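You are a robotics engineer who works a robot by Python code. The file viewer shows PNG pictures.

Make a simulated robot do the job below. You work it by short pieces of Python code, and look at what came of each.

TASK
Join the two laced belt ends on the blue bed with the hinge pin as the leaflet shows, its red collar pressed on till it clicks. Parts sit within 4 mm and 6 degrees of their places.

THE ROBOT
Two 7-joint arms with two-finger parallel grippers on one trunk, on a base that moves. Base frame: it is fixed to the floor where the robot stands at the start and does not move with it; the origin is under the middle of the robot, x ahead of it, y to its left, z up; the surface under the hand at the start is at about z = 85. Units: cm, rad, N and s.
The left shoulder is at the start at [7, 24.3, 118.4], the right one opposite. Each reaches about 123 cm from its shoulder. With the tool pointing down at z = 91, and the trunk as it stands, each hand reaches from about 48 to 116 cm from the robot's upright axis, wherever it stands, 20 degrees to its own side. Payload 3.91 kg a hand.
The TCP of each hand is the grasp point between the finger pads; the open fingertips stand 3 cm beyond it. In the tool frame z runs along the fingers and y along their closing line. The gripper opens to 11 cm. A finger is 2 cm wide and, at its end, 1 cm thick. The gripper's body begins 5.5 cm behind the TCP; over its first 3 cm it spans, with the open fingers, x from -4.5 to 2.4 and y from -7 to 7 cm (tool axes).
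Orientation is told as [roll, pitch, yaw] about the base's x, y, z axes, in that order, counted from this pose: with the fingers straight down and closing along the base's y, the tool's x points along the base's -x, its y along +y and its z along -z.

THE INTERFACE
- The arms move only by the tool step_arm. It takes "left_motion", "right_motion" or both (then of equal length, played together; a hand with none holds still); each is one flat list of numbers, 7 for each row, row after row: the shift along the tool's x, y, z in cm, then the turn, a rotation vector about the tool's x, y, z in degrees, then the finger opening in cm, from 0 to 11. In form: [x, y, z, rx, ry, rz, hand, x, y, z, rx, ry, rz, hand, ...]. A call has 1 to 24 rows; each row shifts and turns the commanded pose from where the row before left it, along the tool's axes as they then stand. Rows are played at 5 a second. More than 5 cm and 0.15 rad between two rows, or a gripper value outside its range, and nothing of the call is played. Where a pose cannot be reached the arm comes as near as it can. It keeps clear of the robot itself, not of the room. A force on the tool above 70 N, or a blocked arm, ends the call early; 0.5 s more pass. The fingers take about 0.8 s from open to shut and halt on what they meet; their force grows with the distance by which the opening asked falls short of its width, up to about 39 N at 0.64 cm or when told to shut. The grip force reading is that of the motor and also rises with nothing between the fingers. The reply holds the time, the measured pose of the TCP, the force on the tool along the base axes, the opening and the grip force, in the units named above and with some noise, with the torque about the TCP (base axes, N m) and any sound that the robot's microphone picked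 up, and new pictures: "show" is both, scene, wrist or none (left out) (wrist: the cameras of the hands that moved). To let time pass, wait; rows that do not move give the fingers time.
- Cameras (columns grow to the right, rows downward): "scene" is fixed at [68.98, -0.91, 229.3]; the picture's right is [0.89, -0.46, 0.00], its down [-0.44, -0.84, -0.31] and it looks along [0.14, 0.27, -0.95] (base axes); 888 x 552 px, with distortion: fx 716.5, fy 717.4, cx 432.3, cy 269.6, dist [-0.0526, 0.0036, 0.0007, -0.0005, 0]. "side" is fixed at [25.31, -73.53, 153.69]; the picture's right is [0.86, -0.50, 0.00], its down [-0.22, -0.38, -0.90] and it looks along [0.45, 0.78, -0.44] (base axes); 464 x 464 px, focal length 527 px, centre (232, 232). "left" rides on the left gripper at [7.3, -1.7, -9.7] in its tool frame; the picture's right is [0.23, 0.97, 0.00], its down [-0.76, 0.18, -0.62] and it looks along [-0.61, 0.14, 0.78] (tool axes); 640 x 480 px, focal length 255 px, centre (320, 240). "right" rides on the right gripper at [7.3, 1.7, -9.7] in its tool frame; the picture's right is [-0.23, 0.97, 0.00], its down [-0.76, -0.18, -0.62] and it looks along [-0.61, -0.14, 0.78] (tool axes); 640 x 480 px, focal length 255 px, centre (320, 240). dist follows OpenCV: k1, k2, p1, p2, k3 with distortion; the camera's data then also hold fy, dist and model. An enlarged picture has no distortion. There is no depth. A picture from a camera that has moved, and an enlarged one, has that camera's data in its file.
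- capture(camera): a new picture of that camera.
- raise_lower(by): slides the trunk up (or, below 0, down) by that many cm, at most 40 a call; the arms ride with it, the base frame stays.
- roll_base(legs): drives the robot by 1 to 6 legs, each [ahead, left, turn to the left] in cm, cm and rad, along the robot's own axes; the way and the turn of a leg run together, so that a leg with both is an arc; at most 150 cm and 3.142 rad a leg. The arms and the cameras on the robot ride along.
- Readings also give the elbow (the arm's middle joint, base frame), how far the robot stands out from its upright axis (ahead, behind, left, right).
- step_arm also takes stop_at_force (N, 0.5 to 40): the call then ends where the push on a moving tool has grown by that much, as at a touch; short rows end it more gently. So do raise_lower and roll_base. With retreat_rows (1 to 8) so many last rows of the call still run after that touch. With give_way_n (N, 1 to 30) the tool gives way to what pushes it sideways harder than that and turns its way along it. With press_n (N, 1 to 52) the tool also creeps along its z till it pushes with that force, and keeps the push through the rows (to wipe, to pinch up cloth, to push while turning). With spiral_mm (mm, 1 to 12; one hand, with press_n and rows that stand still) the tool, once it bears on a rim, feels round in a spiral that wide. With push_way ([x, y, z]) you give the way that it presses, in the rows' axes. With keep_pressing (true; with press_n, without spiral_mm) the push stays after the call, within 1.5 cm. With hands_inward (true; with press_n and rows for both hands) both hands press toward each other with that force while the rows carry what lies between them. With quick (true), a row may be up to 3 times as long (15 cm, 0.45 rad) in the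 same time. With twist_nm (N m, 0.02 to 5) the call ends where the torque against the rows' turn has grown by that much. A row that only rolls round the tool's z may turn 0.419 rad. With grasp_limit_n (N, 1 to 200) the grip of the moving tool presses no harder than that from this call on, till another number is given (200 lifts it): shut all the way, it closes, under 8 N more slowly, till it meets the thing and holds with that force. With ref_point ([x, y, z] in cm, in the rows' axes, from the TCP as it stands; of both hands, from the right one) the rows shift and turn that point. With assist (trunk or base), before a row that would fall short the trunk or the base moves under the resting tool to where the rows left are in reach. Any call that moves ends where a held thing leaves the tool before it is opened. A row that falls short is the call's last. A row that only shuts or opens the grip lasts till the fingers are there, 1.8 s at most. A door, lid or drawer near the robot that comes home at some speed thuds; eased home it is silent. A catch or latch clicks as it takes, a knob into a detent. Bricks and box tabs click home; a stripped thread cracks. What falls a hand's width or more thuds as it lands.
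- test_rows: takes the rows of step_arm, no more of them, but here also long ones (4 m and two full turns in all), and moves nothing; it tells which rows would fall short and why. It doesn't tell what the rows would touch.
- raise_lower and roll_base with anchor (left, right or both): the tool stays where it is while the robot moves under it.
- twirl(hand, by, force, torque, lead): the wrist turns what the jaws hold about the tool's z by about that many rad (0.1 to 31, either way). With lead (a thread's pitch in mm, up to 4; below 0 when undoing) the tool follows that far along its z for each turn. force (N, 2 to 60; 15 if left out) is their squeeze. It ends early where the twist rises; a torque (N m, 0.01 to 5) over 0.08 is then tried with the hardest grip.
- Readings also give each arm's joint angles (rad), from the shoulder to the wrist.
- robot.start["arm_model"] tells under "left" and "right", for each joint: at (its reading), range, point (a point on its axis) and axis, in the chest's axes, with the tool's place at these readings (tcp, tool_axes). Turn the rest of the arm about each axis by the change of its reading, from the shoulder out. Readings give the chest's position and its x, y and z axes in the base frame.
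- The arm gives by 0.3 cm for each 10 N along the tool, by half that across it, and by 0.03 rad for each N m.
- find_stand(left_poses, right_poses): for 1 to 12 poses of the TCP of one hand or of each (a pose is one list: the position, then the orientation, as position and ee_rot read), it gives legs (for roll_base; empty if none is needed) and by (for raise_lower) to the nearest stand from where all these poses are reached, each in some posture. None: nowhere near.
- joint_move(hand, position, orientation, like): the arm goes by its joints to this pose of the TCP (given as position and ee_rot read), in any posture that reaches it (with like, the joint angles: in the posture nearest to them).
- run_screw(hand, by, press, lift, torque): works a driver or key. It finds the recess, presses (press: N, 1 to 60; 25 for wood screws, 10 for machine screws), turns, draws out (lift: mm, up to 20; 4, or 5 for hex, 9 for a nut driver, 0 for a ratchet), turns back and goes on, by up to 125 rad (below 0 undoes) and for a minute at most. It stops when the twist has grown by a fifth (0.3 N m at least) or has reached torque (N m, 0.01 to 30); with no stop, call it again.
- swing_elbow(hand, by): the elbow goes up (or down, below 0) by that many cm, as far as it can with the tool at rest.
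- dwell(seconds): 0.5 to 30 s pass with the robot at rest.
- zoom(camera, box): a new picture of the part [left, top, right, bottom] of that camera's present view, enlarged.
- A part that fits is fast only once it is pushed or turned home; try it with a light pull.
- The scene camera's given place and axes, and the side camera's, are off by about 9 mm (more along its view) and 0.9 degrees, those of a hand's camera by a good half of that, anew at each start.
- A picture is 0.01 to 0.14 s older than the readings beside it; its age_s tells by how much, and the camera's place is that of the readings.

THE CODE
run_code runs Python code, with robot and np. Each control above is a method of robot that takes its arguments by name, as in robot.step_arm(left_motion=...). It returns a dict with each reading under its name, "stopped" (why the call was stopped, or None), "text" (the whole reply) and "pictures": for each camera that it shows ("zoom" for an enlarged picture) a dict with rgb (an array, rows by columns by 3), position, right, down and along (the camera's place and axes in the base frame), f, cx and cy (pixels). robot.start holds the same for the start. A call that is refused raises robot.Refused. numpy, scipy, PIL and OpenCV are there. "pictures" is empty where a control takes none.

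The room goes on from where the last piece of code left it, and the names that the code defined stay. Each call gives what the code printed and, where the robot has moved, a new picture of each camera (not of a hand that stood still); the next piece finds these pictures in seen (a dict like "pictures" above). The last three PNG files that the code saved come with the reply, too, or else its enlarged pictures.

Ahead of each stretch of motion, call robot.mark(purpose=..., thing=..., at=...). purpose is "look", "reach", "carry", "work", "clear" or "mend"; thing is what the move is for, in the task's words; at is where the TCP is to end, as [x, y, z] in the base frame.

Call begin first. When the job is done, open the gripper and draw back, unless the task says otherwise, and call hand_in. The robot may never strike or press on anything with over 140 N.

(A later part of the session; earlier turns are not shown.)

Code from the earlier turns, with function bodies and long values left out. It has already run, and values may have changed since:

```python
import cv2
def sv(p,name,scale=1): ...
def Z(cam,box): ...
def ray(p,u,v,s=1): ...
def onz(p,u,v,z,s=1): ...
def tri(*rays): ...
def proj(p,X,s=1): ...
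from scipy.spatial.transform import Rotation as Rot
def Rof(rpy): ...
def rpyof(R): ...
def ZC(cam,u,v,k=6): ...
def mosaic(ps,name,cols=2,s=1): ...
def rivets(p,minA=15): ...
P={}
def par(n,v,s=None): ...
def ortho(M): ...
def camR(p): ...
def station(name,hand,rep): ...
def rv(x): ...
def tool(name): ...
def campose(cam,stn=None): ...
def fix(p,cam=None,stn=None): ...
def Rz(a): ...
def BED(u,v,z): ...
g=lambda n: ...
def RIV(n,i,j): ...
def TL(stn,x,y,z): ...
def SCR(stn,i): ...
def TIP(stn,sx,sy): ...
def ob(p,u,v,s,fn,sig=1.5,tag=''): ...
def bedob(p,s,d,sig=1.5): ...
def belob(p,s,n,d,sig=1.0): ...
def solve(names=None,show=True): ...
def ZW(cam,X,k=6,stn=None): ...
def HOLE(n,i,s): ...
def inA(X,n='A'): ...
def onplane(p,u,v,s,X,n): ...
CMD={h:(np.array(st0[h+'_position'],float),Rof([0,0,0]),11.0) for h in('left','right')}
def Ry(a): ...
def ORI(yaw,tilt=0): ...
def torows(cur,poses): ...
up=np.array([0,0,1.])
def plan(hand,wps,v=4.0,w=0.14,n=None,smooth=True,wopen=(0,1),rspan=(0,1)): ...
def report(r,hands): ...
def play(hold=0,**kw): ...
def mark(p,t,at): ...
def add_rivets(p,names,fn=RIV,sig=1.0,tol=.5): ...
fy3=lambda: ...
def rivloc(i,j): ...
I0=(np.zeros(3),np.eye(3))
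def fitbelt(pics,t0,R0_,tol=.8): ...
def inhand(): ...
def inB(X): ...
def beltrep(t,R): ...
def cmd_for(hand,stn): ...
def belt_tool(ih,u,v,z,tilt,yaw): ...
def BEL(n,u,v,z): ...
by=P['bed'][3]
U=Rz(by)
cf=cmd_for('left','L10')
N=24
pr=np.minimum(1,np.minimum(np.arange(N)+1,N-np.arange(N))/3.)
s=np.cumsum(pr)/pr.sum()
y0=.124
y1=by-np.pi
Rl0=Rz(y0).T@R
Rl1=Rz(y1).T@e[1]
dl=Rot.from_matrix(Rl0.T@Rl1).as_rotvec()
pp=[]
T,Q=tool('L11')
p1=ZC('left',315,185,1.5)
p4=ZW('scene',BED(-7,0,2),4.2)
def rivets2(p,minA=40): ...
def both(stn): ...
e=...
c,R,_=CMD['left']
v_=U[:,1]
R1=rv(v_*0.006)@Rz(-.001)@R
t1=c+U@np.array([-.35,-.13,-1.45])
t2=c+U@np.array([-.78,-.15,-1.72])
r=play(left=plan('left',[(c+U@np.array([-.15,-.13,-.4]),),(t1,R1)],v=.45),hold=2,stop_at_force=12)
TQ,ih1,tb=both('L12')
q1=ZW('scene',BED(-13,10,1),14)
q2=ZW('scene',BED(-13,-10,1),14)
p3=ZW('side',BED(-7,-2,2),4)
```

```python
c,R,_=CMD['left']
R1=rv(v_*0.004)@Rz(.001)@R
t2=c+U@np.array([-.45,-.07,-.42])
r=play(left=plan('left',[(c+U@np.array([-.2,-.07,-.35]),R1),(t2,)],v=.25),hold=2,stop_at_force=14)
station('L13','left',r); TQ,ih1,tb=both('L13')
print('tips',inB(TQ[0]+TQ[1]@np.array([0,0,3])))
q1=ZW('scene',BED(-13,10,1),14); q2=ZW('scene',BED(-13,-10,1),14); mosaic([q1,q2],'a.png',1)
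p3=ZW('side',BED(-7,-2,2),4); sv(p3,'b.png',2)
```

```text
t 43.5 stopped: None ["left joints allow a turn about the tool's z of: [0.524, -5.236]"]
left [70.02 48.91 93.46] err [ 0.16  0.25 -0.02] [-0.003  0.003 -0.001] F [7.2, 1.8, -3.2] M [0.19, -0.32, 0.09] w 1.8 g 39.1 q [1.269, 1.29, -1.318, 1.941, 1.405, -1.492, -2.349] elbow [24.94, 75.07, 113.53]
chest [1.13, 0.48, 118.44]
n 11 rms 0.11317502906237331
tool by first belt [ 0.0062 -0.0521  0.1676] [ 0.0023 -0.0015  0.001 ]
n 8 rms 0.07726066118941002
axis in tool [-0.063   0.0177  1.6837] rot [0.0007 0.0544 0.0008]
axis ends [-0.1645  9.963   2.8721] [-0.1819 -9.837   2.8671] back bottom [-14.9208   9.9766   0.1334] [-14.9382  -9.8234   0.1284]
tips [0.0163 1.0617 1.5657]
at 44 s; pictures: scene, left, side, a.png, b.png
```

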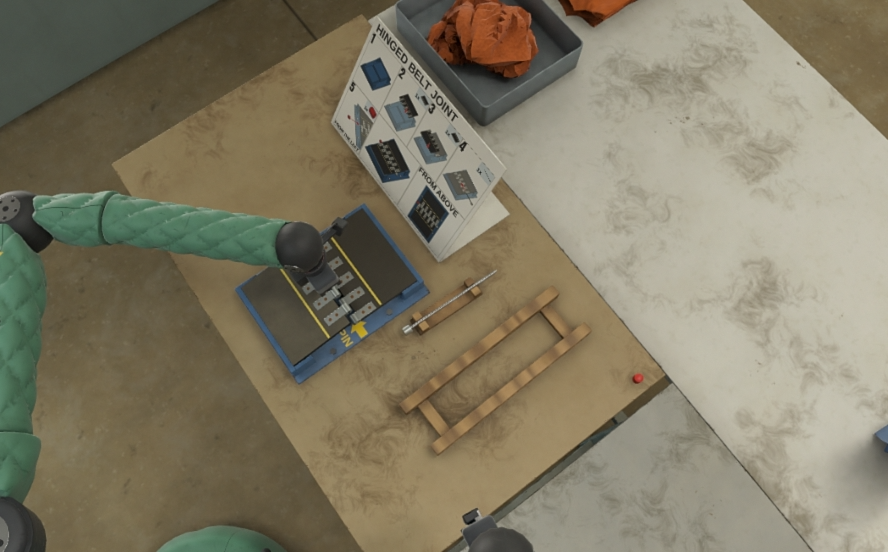

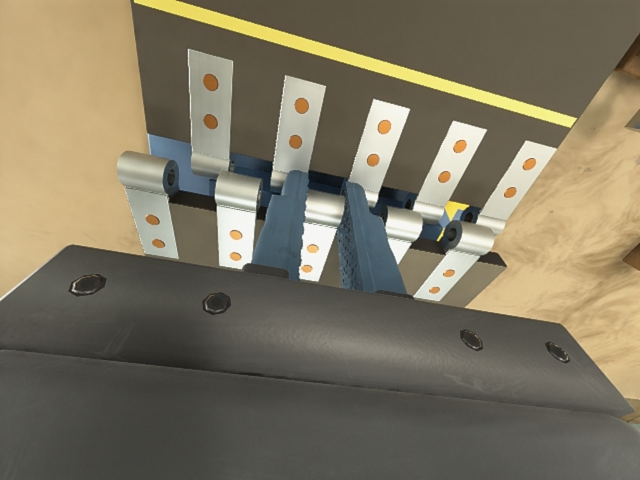

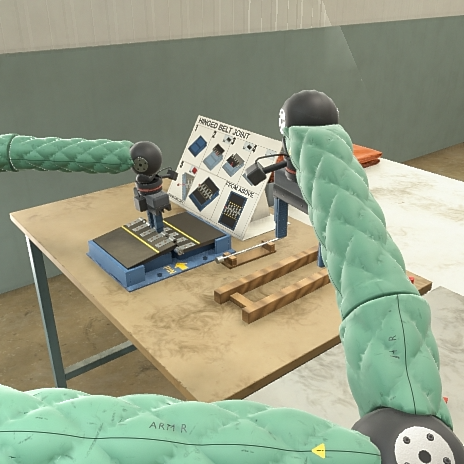

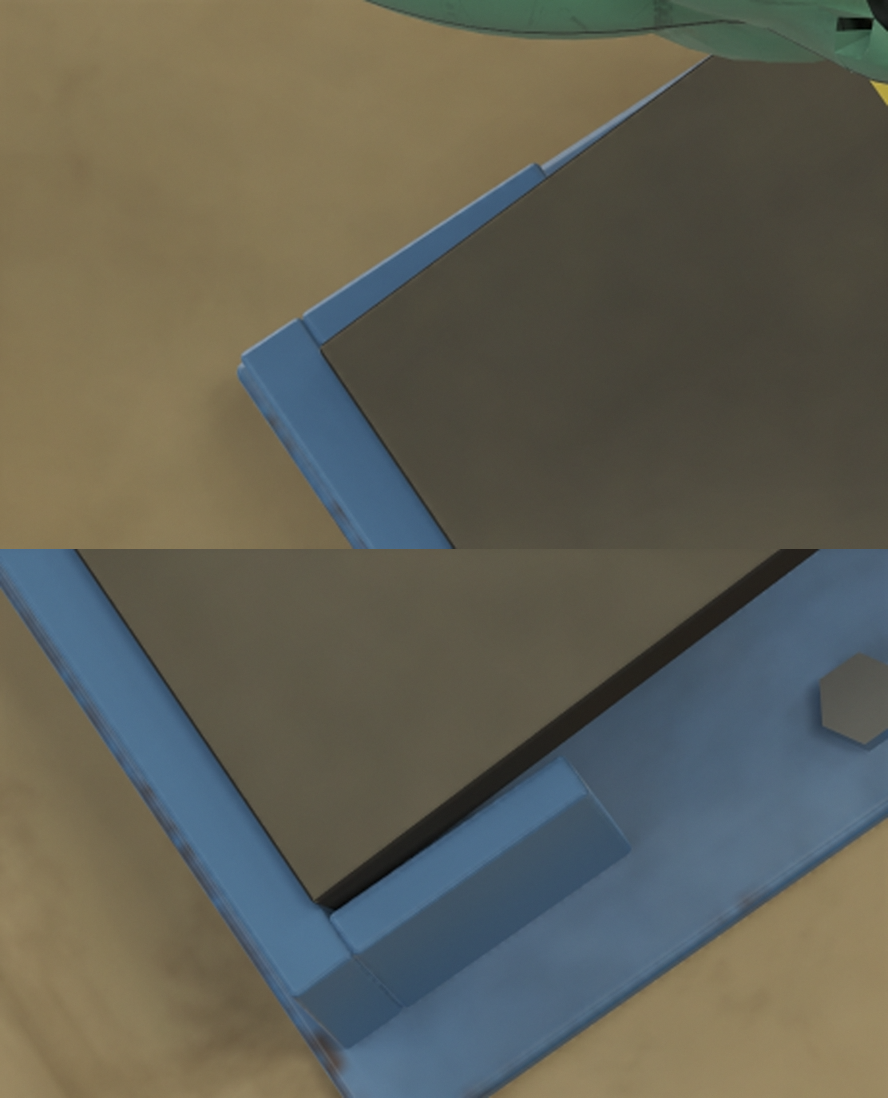

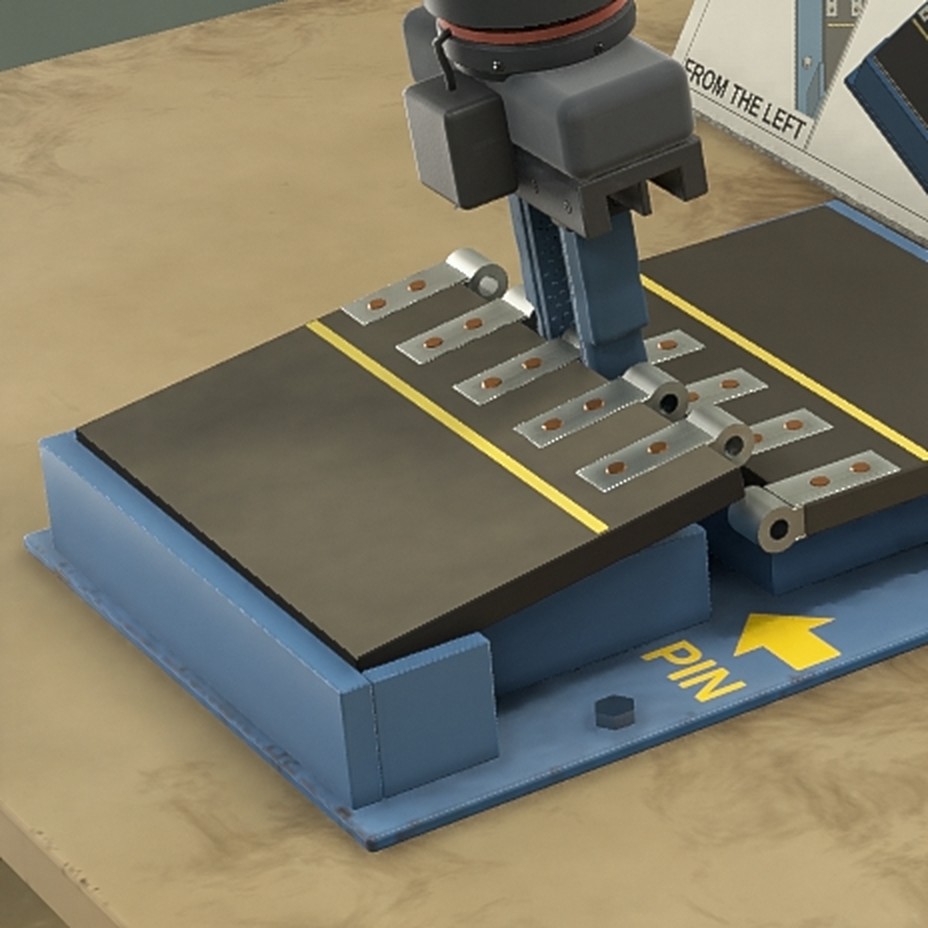

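```python
c,R,_=CMD['left']
t2=c+U@np.array([.08,-.1,-.12])
r=play(left=[((c+t2)/2,R,0),(t2,R,0)],hold=1)
r=play(left=[(t2,R,0)],hold=4,grasp_limit_n=1)
p3=ZW('side',BED(-3,-2,2),4); sv(p3,'b.png',2)
```

```text
t 44.2 stopped: None ["left joints allow a turn about the tool's z of: [0.524, -5.236]"]
left [70.1  48.6  93.47] err [0.15 0.03 0.11] [-0.002  0.003 -0.001] F [3.9, 3.4, -4.2] M [0.15, -0.33, 0.03] w 1.8 g 39.5 q [1.269, 1.286, -1.318, 1.941, 1.403, -1.494, -2.346] elbow [25.26, 74.88, 113.83]
chest [1.09, 0.5, 118.44]
t 45.3 stopped: None ["left joints allow a turn about the tool's z of: [0.524, -5.236]"]
left [70.13 48.61 93.43] err [0.18 0.04 0.07] [-0.005  0.01   0.003] F [3.8, 4.5, -2.5] M [0.08, -0.12, -0.01] w 1.8 g 4.5 q [1.269, 1.285, -1.318, 1.937, 1.408, -1.499, -2.349] elbow [25.24, 75.25, 113.45]
chest [1.09, 0.49, 118.44]
at 45 s; pictures: scene, side, b.png
```

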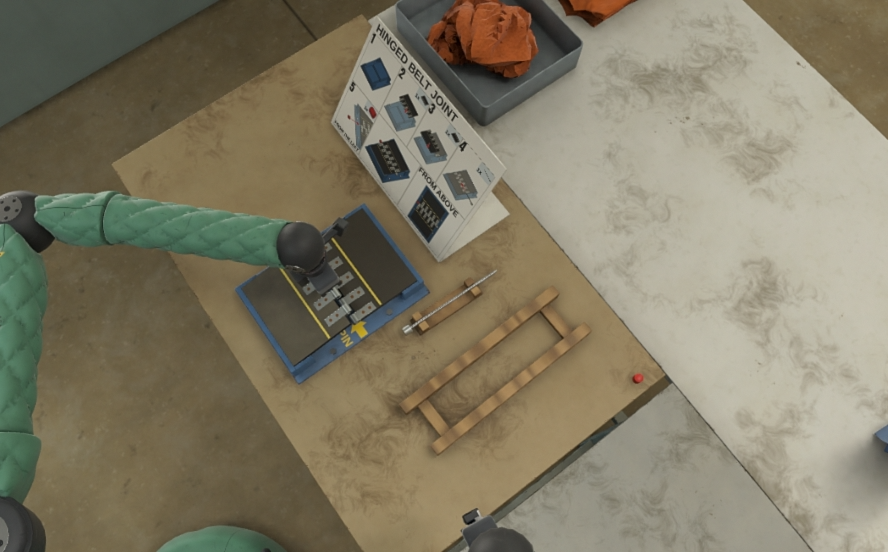

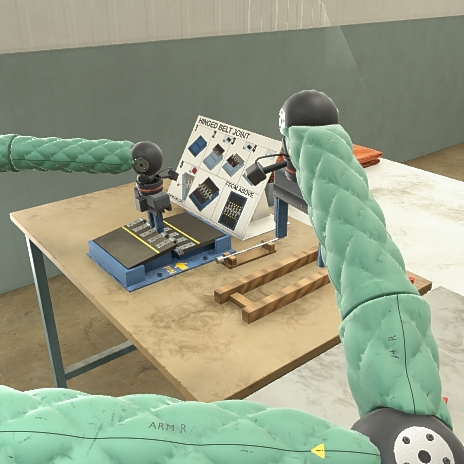

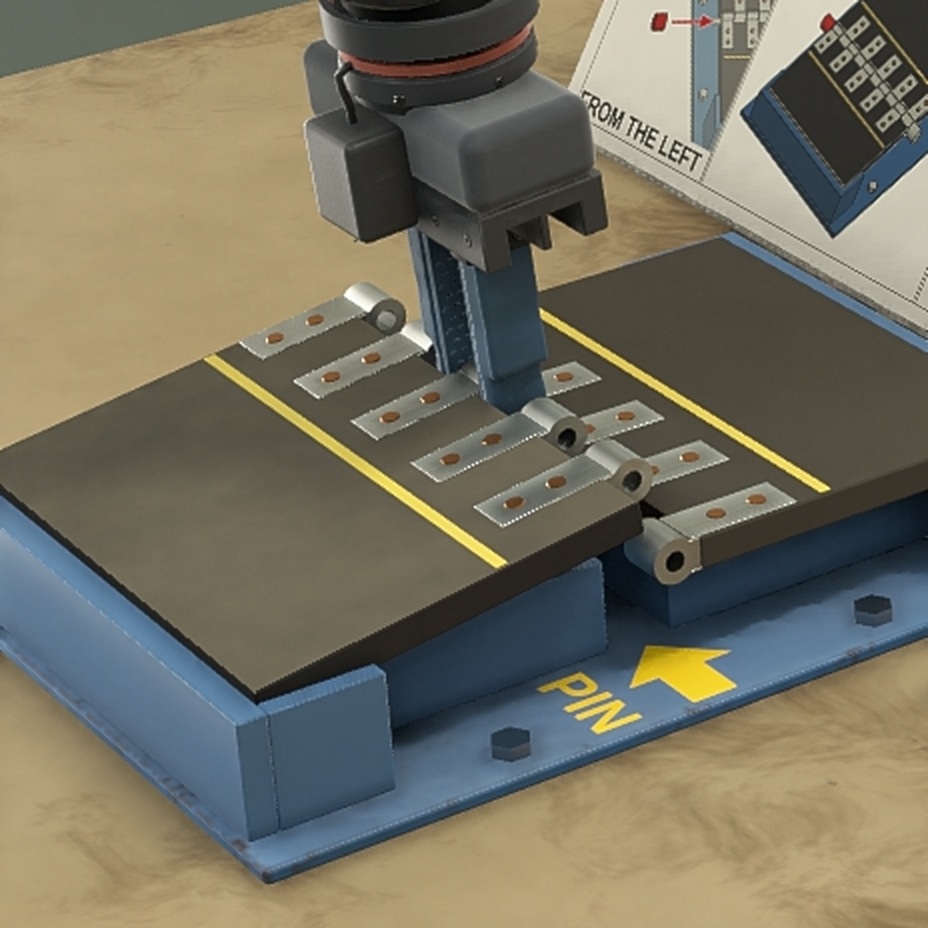

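```python
station('L14','left',r); TQ,ih1,tb=both('L14')
print('tips',inB(TQ[0]+TQ[1]@np.array([0,0,3])))
p1=ZC('left',315,185,1.5); sv(p1,'a.png',1.5)
```

```text
n 11 rms 0.09505016515571942
tool by first belt [-0.054   0.1336  0.1429] [ 0.003   0.0002 -0.0019]
n 7 rms 0.07299763169893987
axis in tool [-0.0692  0.0176  1.6866] rot [ 0.0009  0.0593 -0.0003]
axis ends [-0.1535  9.8445  2.8207] [-0.1686 -9.9555  2.7992] back bottom [-14.9196   9.8586   0.135 ] [-14.9347  -9.9414   0.1135]
tips [0.0232 0.9446 1.5087]
at 45 s; pictures: a.png
```

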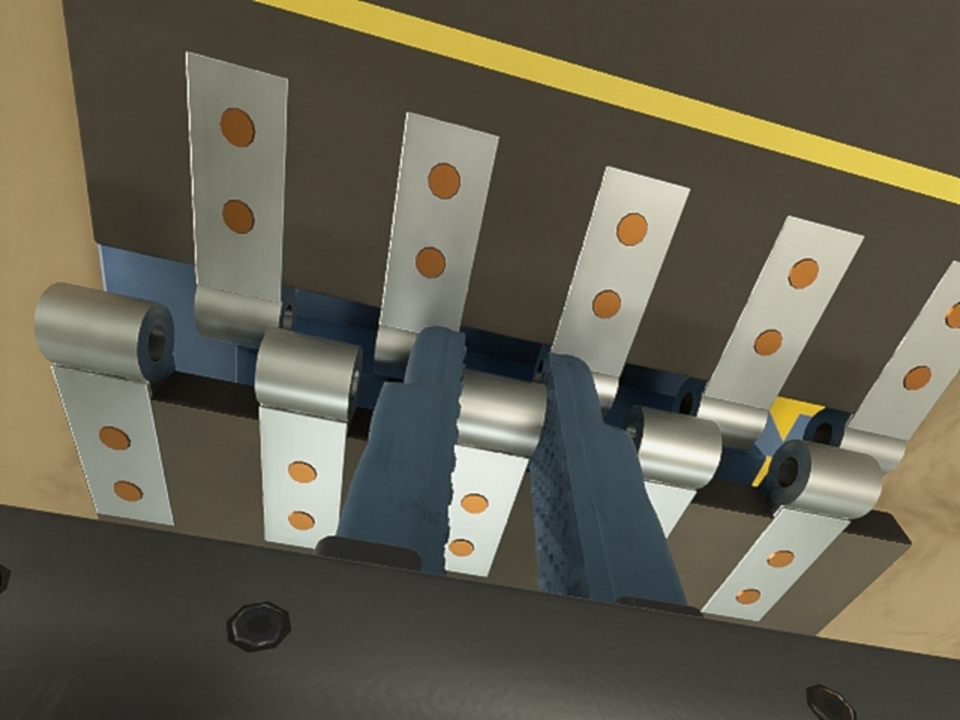

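```python
c,R,_=CMD['left']
mark('clear','second belt end',c+U@np.array([.3,0,0]))
r=play(left=[(c+U@np.array([0,.05,0]),R,2.2),(c+U@np.array([0,.06,0]),R,2.2),(c+U@np.array([.07,.06,0]),R,2.2),(c+U@np.array([.15,.06,0]),R,2.2),(c+U@np.array([.25,.06,0]),R,2.2)],hold=1)
p3=ZW('side',BED(-3,-2,2),4); sv(p3,'b.png',2)
p1=ZC('left',315,185,1.5); sv(p1,'a.png',1.5)
```

```text
t 48.6 stopped: None ["left joints allow a turn about the tool's z of: [0.524, -5.236]"]
left [70.24 48.6  93.43] err [ 0.05 -0.07  0.07] [-0.002  0.001  0.   ] F [-0.8, -0.5, 3.8] M [-0.02, -0.01, 0.03] w 1.99 g 0.1 q [1.265, 1.281, -1.314, 1.934, 1.401, -1.492, -2.349] elbow [25.38, 74.95, 113.8]
chest [1.07, 0.19, 118.39]
at 49 s; pictures: scene, side, b.png, a.png
```

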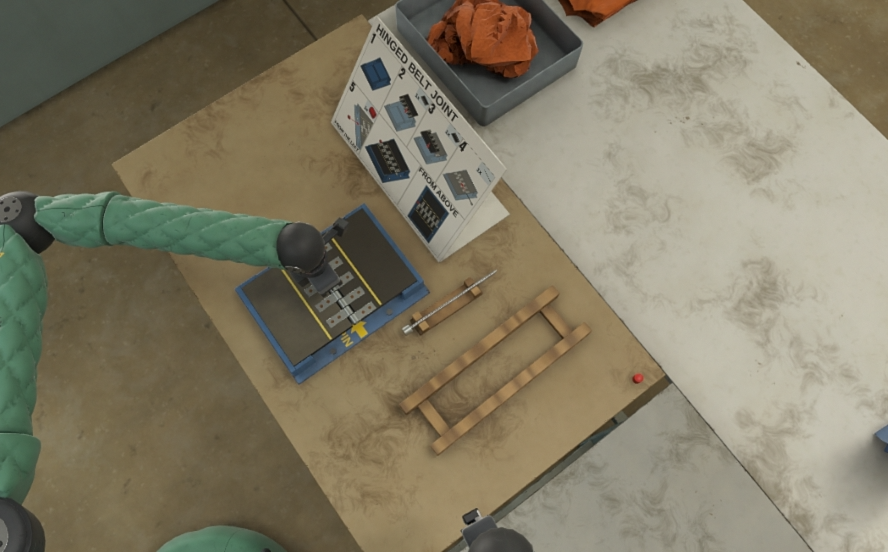

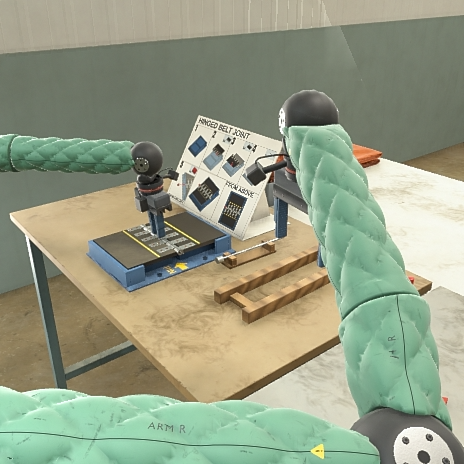

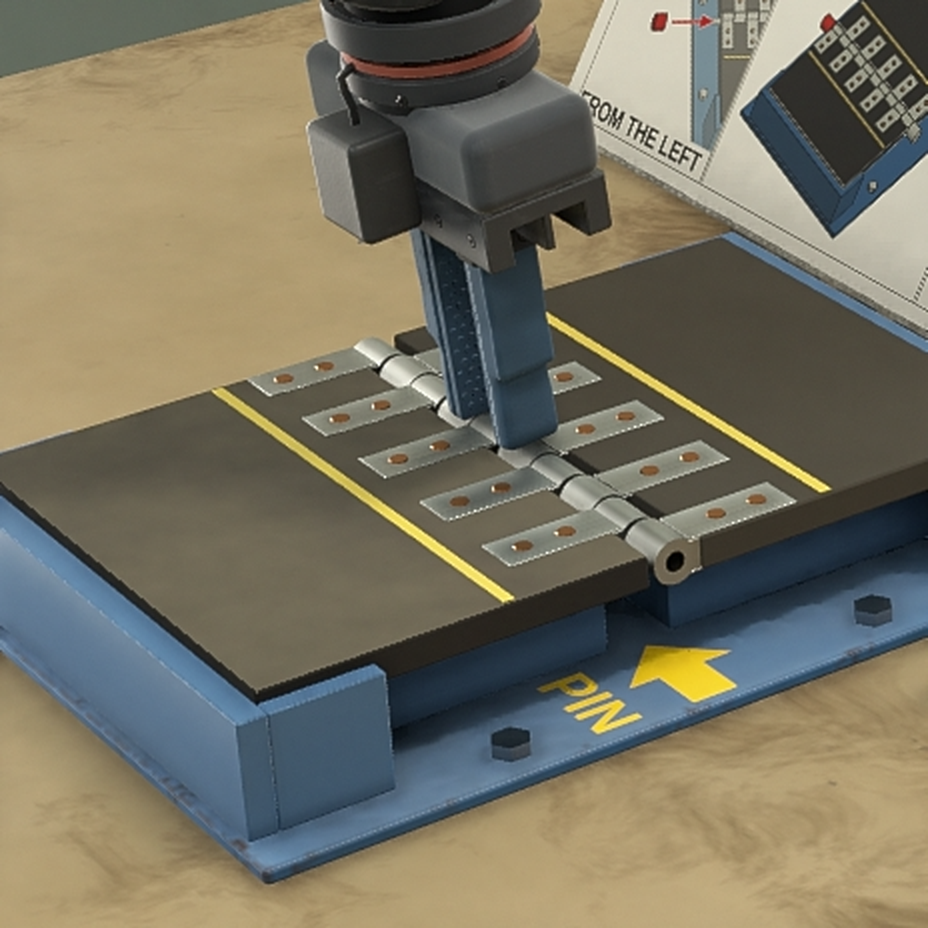

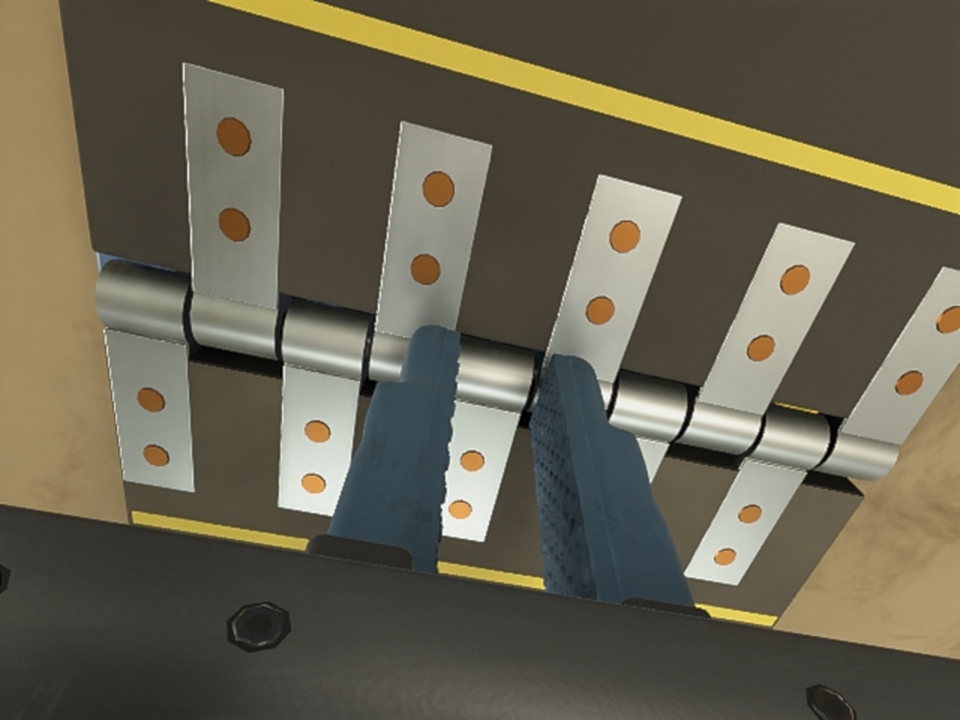

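```python
station('L15','left',r)
par('B3',list(BED(-1,0,1.13))+[by-np.pi])
for u,v in((200,130),(330,140),(450,170),(200,235),(400,262)):
    p=ZC('left',u,v,3.6);p['stn']='L15';q=fix(p)
    for x in rivets2(p):
        o,d=ray(q,*x); dd,n,i,j=min((np.linalg.norm(np.cross(RIV(n,i,j)-o,d)),n,i,j) for n in('A2','B3') for i in range(5) for j in (0,1))
        if dd<.45: ob(p,*x,1,lambda n=n,i=i,j=j:RIV(n,i,j),1.2,n)
p4=ZW('scene',BED(0,-5,1),6);q=p4
for x in rivets2(p4):
    o,d=ray(q,*x); dd,n,i,j=min((np.linalg.norm(np.cross(RIV(n,i,j)-o,d)),n,i,j) for n in('A2','B3') for i in range(5) for j in (0,1))
    if dd<.45: ob(p4,*x,1,lambda n=n,i=i,j=j:RIV(n,i,j),.8,n)
solve(show=['bed','A2','B3','s_L15','ph','pt','ku','r1','kz'])
by=P['bed'][3];U=Rz(by)
for n in('A2','B3'): beltrep(P[n][:3],Rz(P[n][3]))
pc=ZW('scene',[117,2.3,86],12); sv(pc,'a.png'); sv(ZW('scene',BED(0,-6,1),12),'b.png',1.5)
sv(ZC('scene',368,112,14),'c.png')
c=CMD['left'][0]
for al in (.785,.6):
    s2=[(c+6*up,CMD['left'][1],4),(np.array([90,26,102.]),ORI(-1.6,-.3),4),(np.array([112,3,94.]),ORI(-.2,-al),4),(np.array([115.5,2.5,88.]),ORI(-.2,-al),4),(np.array([112,3,98.]),ORI(-.2,-al),4),(np.array([78,35,102.]),ORI(.8,-.6),4),(BED(0,22,8),ORI(by+np.pi/2,np.pi/2-al),4),(BED(0,12.5,2.5),ORI(by+np.pi/2,np.pi/2-al),4)]
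    print(al,robot.test_rows(left_motion=torows(CMD['left'],s2))['text'])
hp=P['ph']+np.array([.5,.1,2])
s3=[((hp+CMD['right'][0])/2,ORI(-1.5),4),(hp+6*up,ORI(.118-np.pi),4),(hp,ORI(.118-np.pi),4),(hp+5*up,ORI(.118-np.pi),4),(BED(0,-34,5),ORI(by-np.pi/2),4),(BED(0,-33,2.5),ORI(by-np.pi/2),4),(BED(0,-10.7,2.5),ORI(by-np.pi/2),4)]
print(robot.test_rows(right_motion=torows(CMD['right'],s3))['text'])
```

```text
rms 0.5624734650635657
bed [70.4539 47.8278 89.0487  0.148 ] +- [0.0446 0.0491 0.0777 0.0012]
r1 [1.1989] +- [0.0325]
ku [-0.9904] +- [0.0331]
kz [-0.4645] +- [0.0425]
ph [79.5936 32.3162 87.7098] +- [0.0422 0.0428 0.0789]
pt [102.8731  35.0589  87.6591] +- [0.0652 0.0539 0.0837]
A2 [71.5063 47.9187 90.1794  0.1475] +- [0.0544 0.0564 0.0854 0.0015]
s_L15 [-0.009   0.0408  0.1233  0.0007  0.0002 -0.0004] +- [0.0498 0.0521 0.0494 0.0015 0.0019 0.0013]
B3 [69.4391 47.608  90.1758 -2.9938] +- [0.0554 0.057  0.0886 0.002 ]
bad left L0 ('bmb', 1, -1) [-2.6295  0.8703]
bad side None ('aw', -1, 0) [0.0807 2.6839]
bad side None hole [0.1247 3.5923]
axis ends [ 0.0493 -9.9648  0.6307] [0.0593 9.8352 0.6307] back bottom [15.0493 -9.9723  0.1307] [15.0592  9.8276  0.1307]
axis ends [-0.0344  9.832   0.627 ] [-0.0379 -9.968   0.627 ] back bottom [-15.0344   9.8347   0.127 ] [-15.0379  -9.9653   0.127 ]
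0.785 every row is in reach
0.6 every row is in reach
every row is in reach
at 49 s; pictures: scene, side, a.png, b.png, c.png
```

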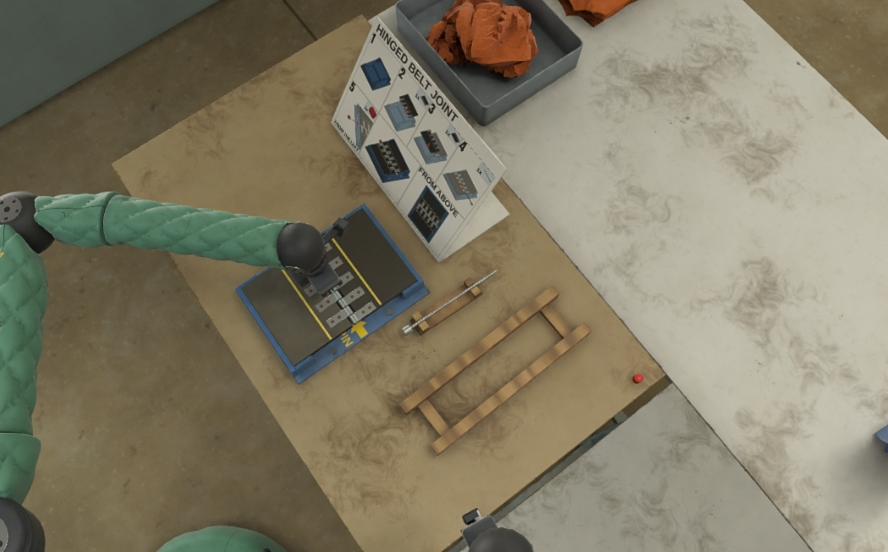

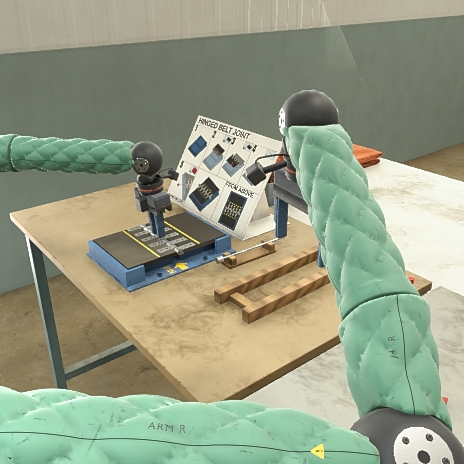

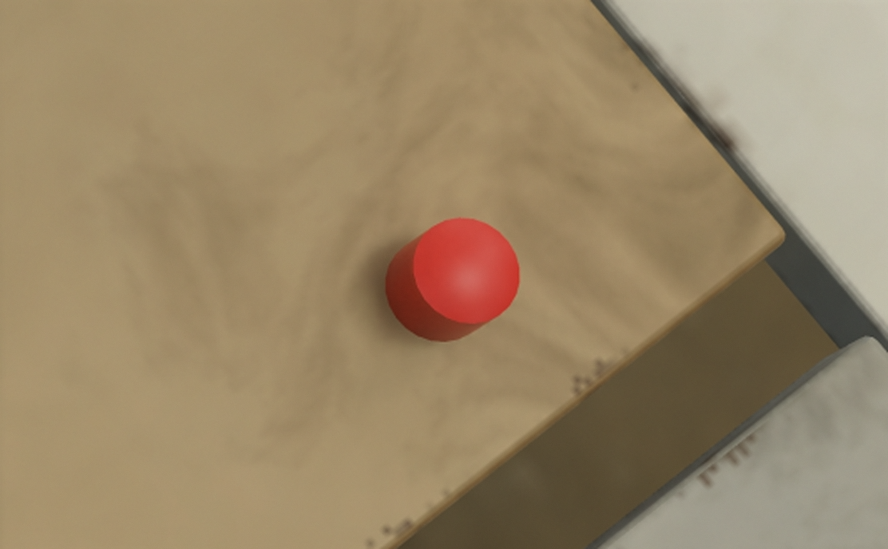

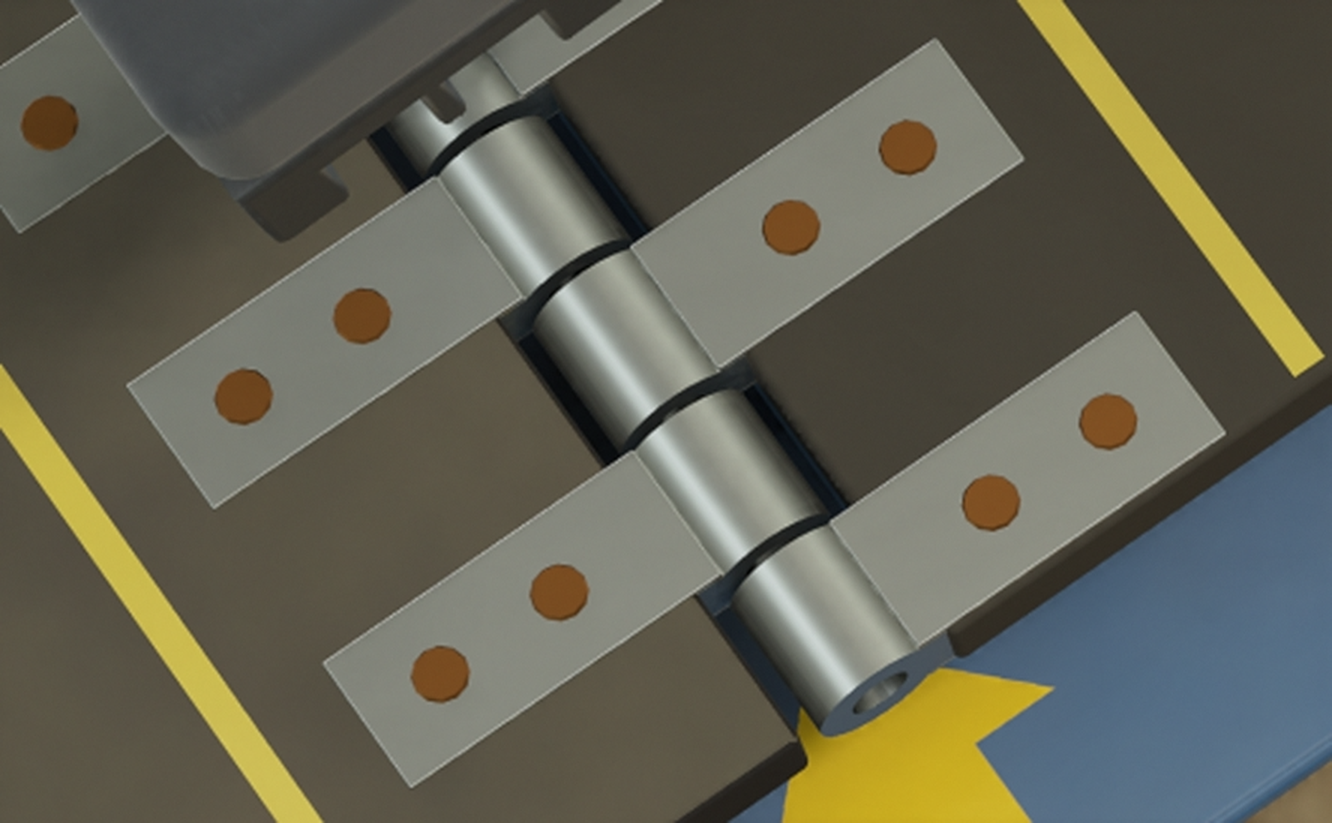

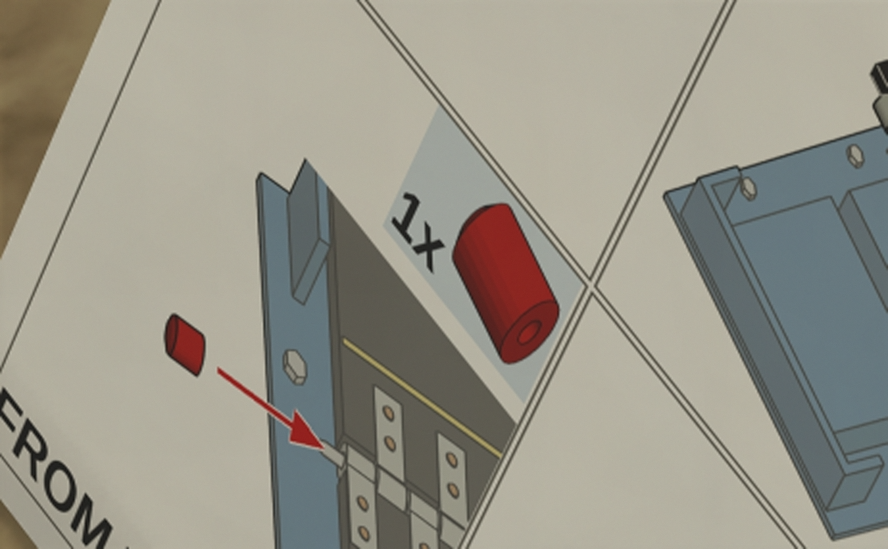

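```python
pc=fix(pc); col=onz(pc,466.5,270.5,86.75); print(col,onz(pc,439,288,84.97))
al=np.pi/4; Rc=ORI(-.2,-al)
cin=np.array([.50,0,2.50])           # collar's middle in the tool frame
gC=np.array([col[0],col[1],85.87])-Rc@cin; print(gC)
hov=gC+np.array([0,0,3.0])
c,R,_=CMD['left']
mark('clear','second belt end',c+4*up)
r=play(left=plan('left',[(c+np.array([.3,-.3,4.]),None,3.0)],v=2.0),grasp_limit_n=200)
c,R,_=CMD['left']; N=24
pr=np.minimum(1,np.minimum(np.arange(N)+1,N-np.arange(N))/3.); s=np.cumsum(pr)/pr.sum()
y0=by-np.pi; y1=-.2
Rl0=Rz(y0).T@R; Rl1=Rz(y1).T@Rc; dl=Rot.from_matrix(Rl0.T@Rl1).as_rotvec()
pp=[(c+(hov-c)*f+np.array([-1,-2,4.5])*np.sin(np.pi*f**1.5),Rz(y0+(y1-y0)*f)@Rl0@rv(dl*f),3+1.2*f) for f in s]
mark('reach','red collar',gC)
r=play(left=pp); station('L16','left',r)
p1=ZC('left',320,200,3.5);p1['stn']='L16'; sv(p1,'a.png',2)
pc2=ZW('scene',[116,2.3,87],10); sv(pc2,'b.png')
print(proj(fix(p1),[[col[0],col[1],84.97],[col[0],col[1],86.77]],2))
```

```text
[117.1035   2.1512  86.75  ] [117.1234   2.1645  84.97  ]
[115.7175   2.4321  87.9913]
t 50.1 stopped: None ["left joints allow a turn about the tool's z of: [0.524, -5.236]"]
left [70.46 48.5  97.43] err [-0.03  0.13  0.07] [-0.006  0.005 -0.001] F [0.2, -0.5, 0.1] M [-0.04, -0.02, -0.01] w 2.91 g 0.1 q [1.302, 1.278, -1.279, 1.937, 1.438, -1.557, -2.349] elbow [25.74, 75.04, 114.37]
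chest [1.12, 0.21, 118.39]
t 55.4 stopped: None ["left joints allow a turn about the tool's z of: [3.665, -3.142]"]
left [115.83   2.02  90.88] err [ 0.11 -0.41 -0.11] [-0.002 -0.     0.001] F [-1.0, -0.3, -0.8] M [0.01, 0.0, 0.0] w 4.11 g 0.0 q [1.325, 0.209, -1.304, 0.887, 0.841, -0.876, 0.59] elbow [59.55, 32.1, 106.35]
chest [1.49, -0.15, 118.33]
[[811.0656 -68.7122]
 [773.7146 155.7567]]
at 55 s; pictures: scene, left, side, a.png, b.png
```

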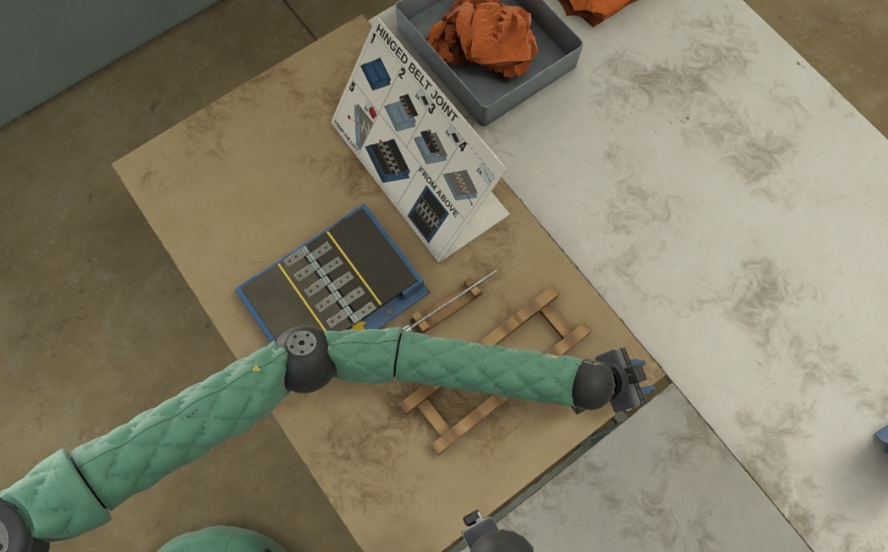

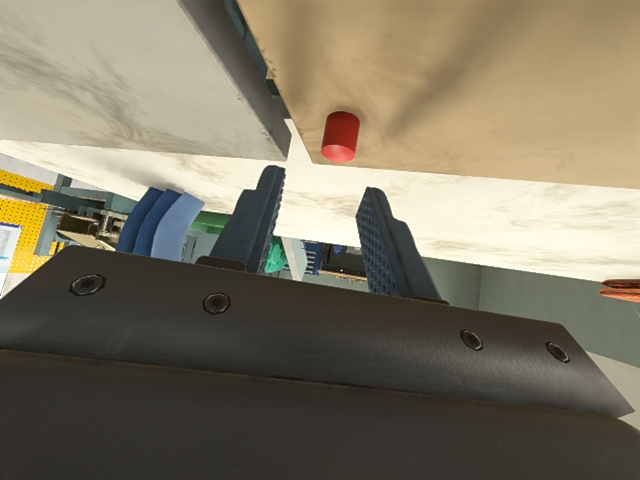

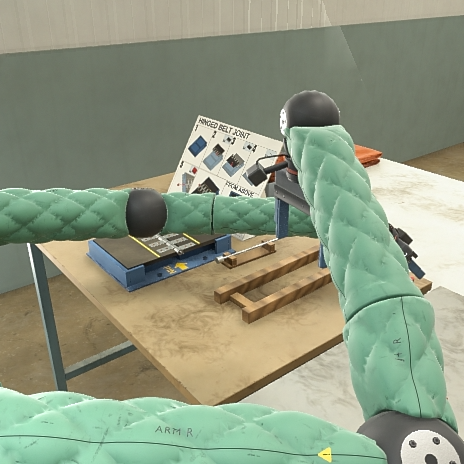

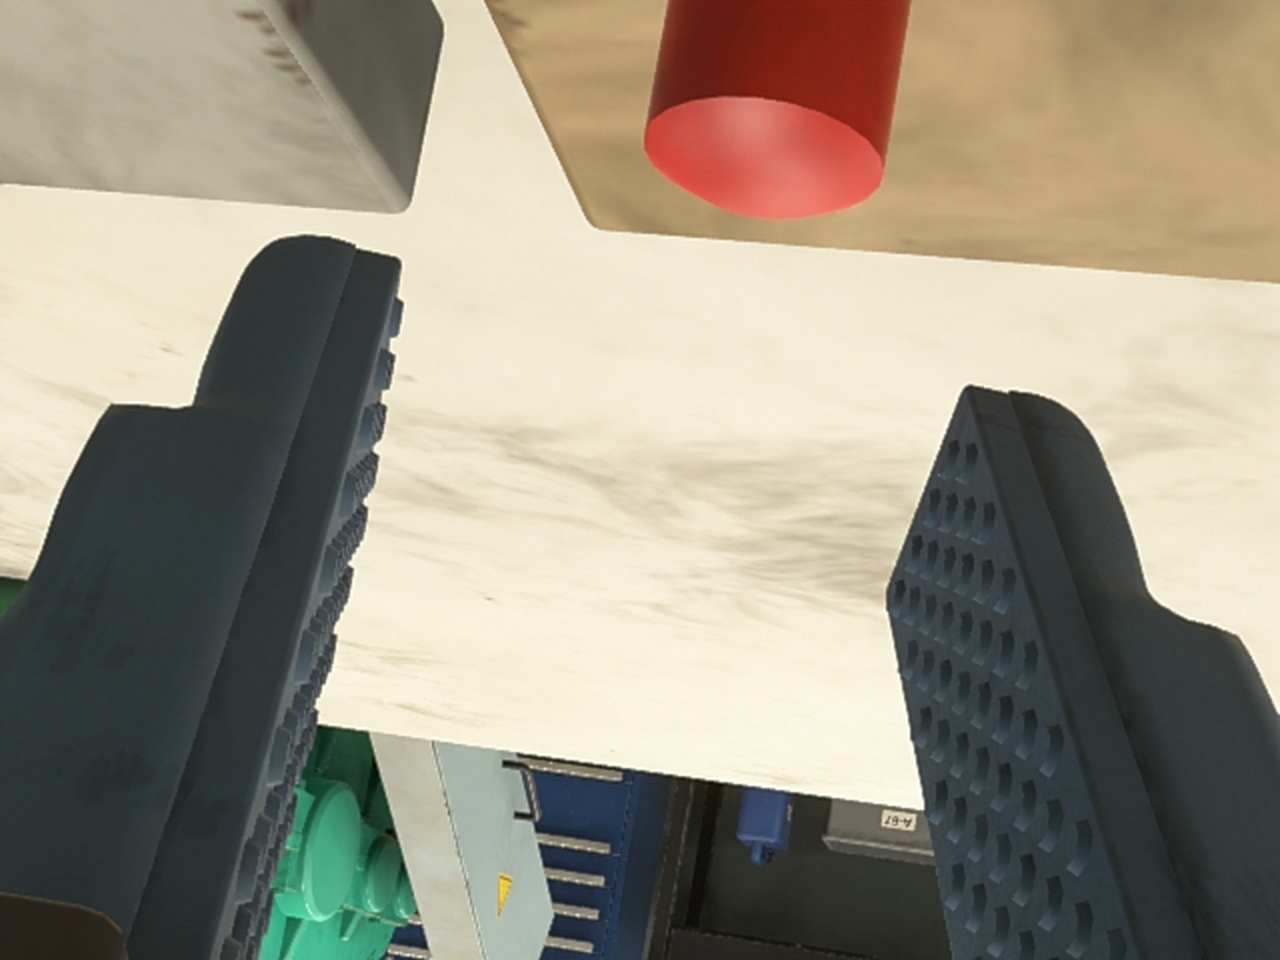

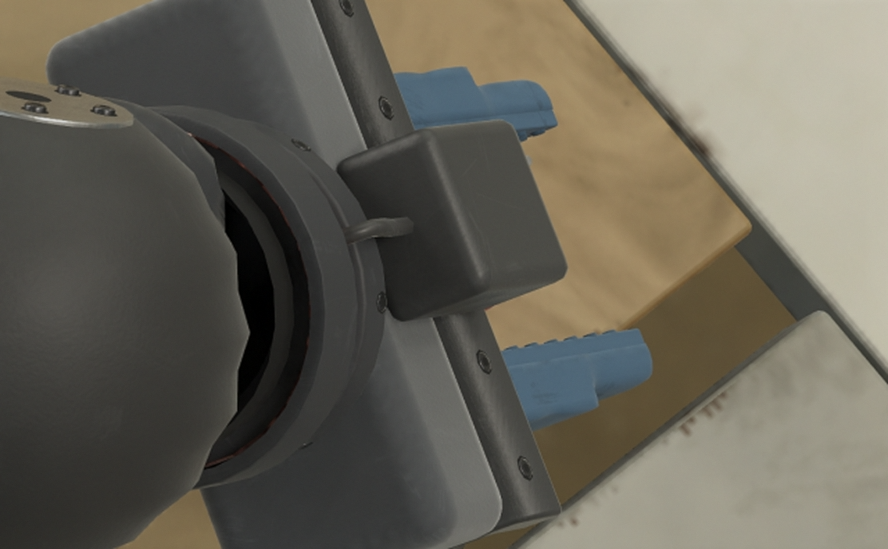

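```python
ct,e=tri(ray(fix(p1),764,155,2),ray(pc,466.5,270.5)); print(ct,e)
T,Q=tool('L16'); d=(ct-.88*up)-(T+Q@cin); print(d)
pj=ZW('scene',BED(0,4,1),6); sv(pj,'c.png',1.5)
tgt=CMD['left'][0]+d
mark('reach','red collar',tgt)
r=play(left=plan('left',[(tgt+1.0*up,),(tgt,)],v=.6),hold=1,stop_at_force=8)
if not r['stopped']:
    r=play(left=[(tgt,CMD['left'][1],0)],hold=1)
station('L17','left',r)
p1=ZC('left',322,190,5);p1['stn']='L17'; sv(p1,'a.png',2)
```

```text
[117.0884   2.1153  86.7852] [0.03497297113053388, 0.03497297113053719]
[-0.1284  0.3787 -2.8543]
t 57.2 stopped: None ["left joints allow a turn about the tool's z of: [3.665, -3.142]"]
left [115.63   2.69  88.14] err [ 0.04 -0.12  0.  ] [-0.    -0.001  0.   ] F [0.1, 0.0, 0.4] M [-0.04, -0.01, 0.01] w 4.11 g 0.0 q [1.295, 0.211, -1.302, 0.88, 0.82, -0.85, 0.593] elbow [58.8, 31.96, 104.78]
chest [1.48, -0.12, 118.33]
t 58.0 stopped: None ["left joints allow a turn about the tool's z of: [3.665, -3.142]"]
left [115.62   2.68  88.13] err [ 0.03 -0.13 -0.01] [ 0.001 -0.001  0.001] F [0.1, 0.2, -0.5] M [-0.03, 0.03, -0.02] w 1.64 g 39.4 q [1.295, 0.211, -1.304, 0.878, 0.82, -0.85, 0.592] elbow [58.8, 31.96, 104.78]
chest [1.48, -0.13, 118.32]
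at 58 s; pictures: scene, left, side, c.png, a.png
```

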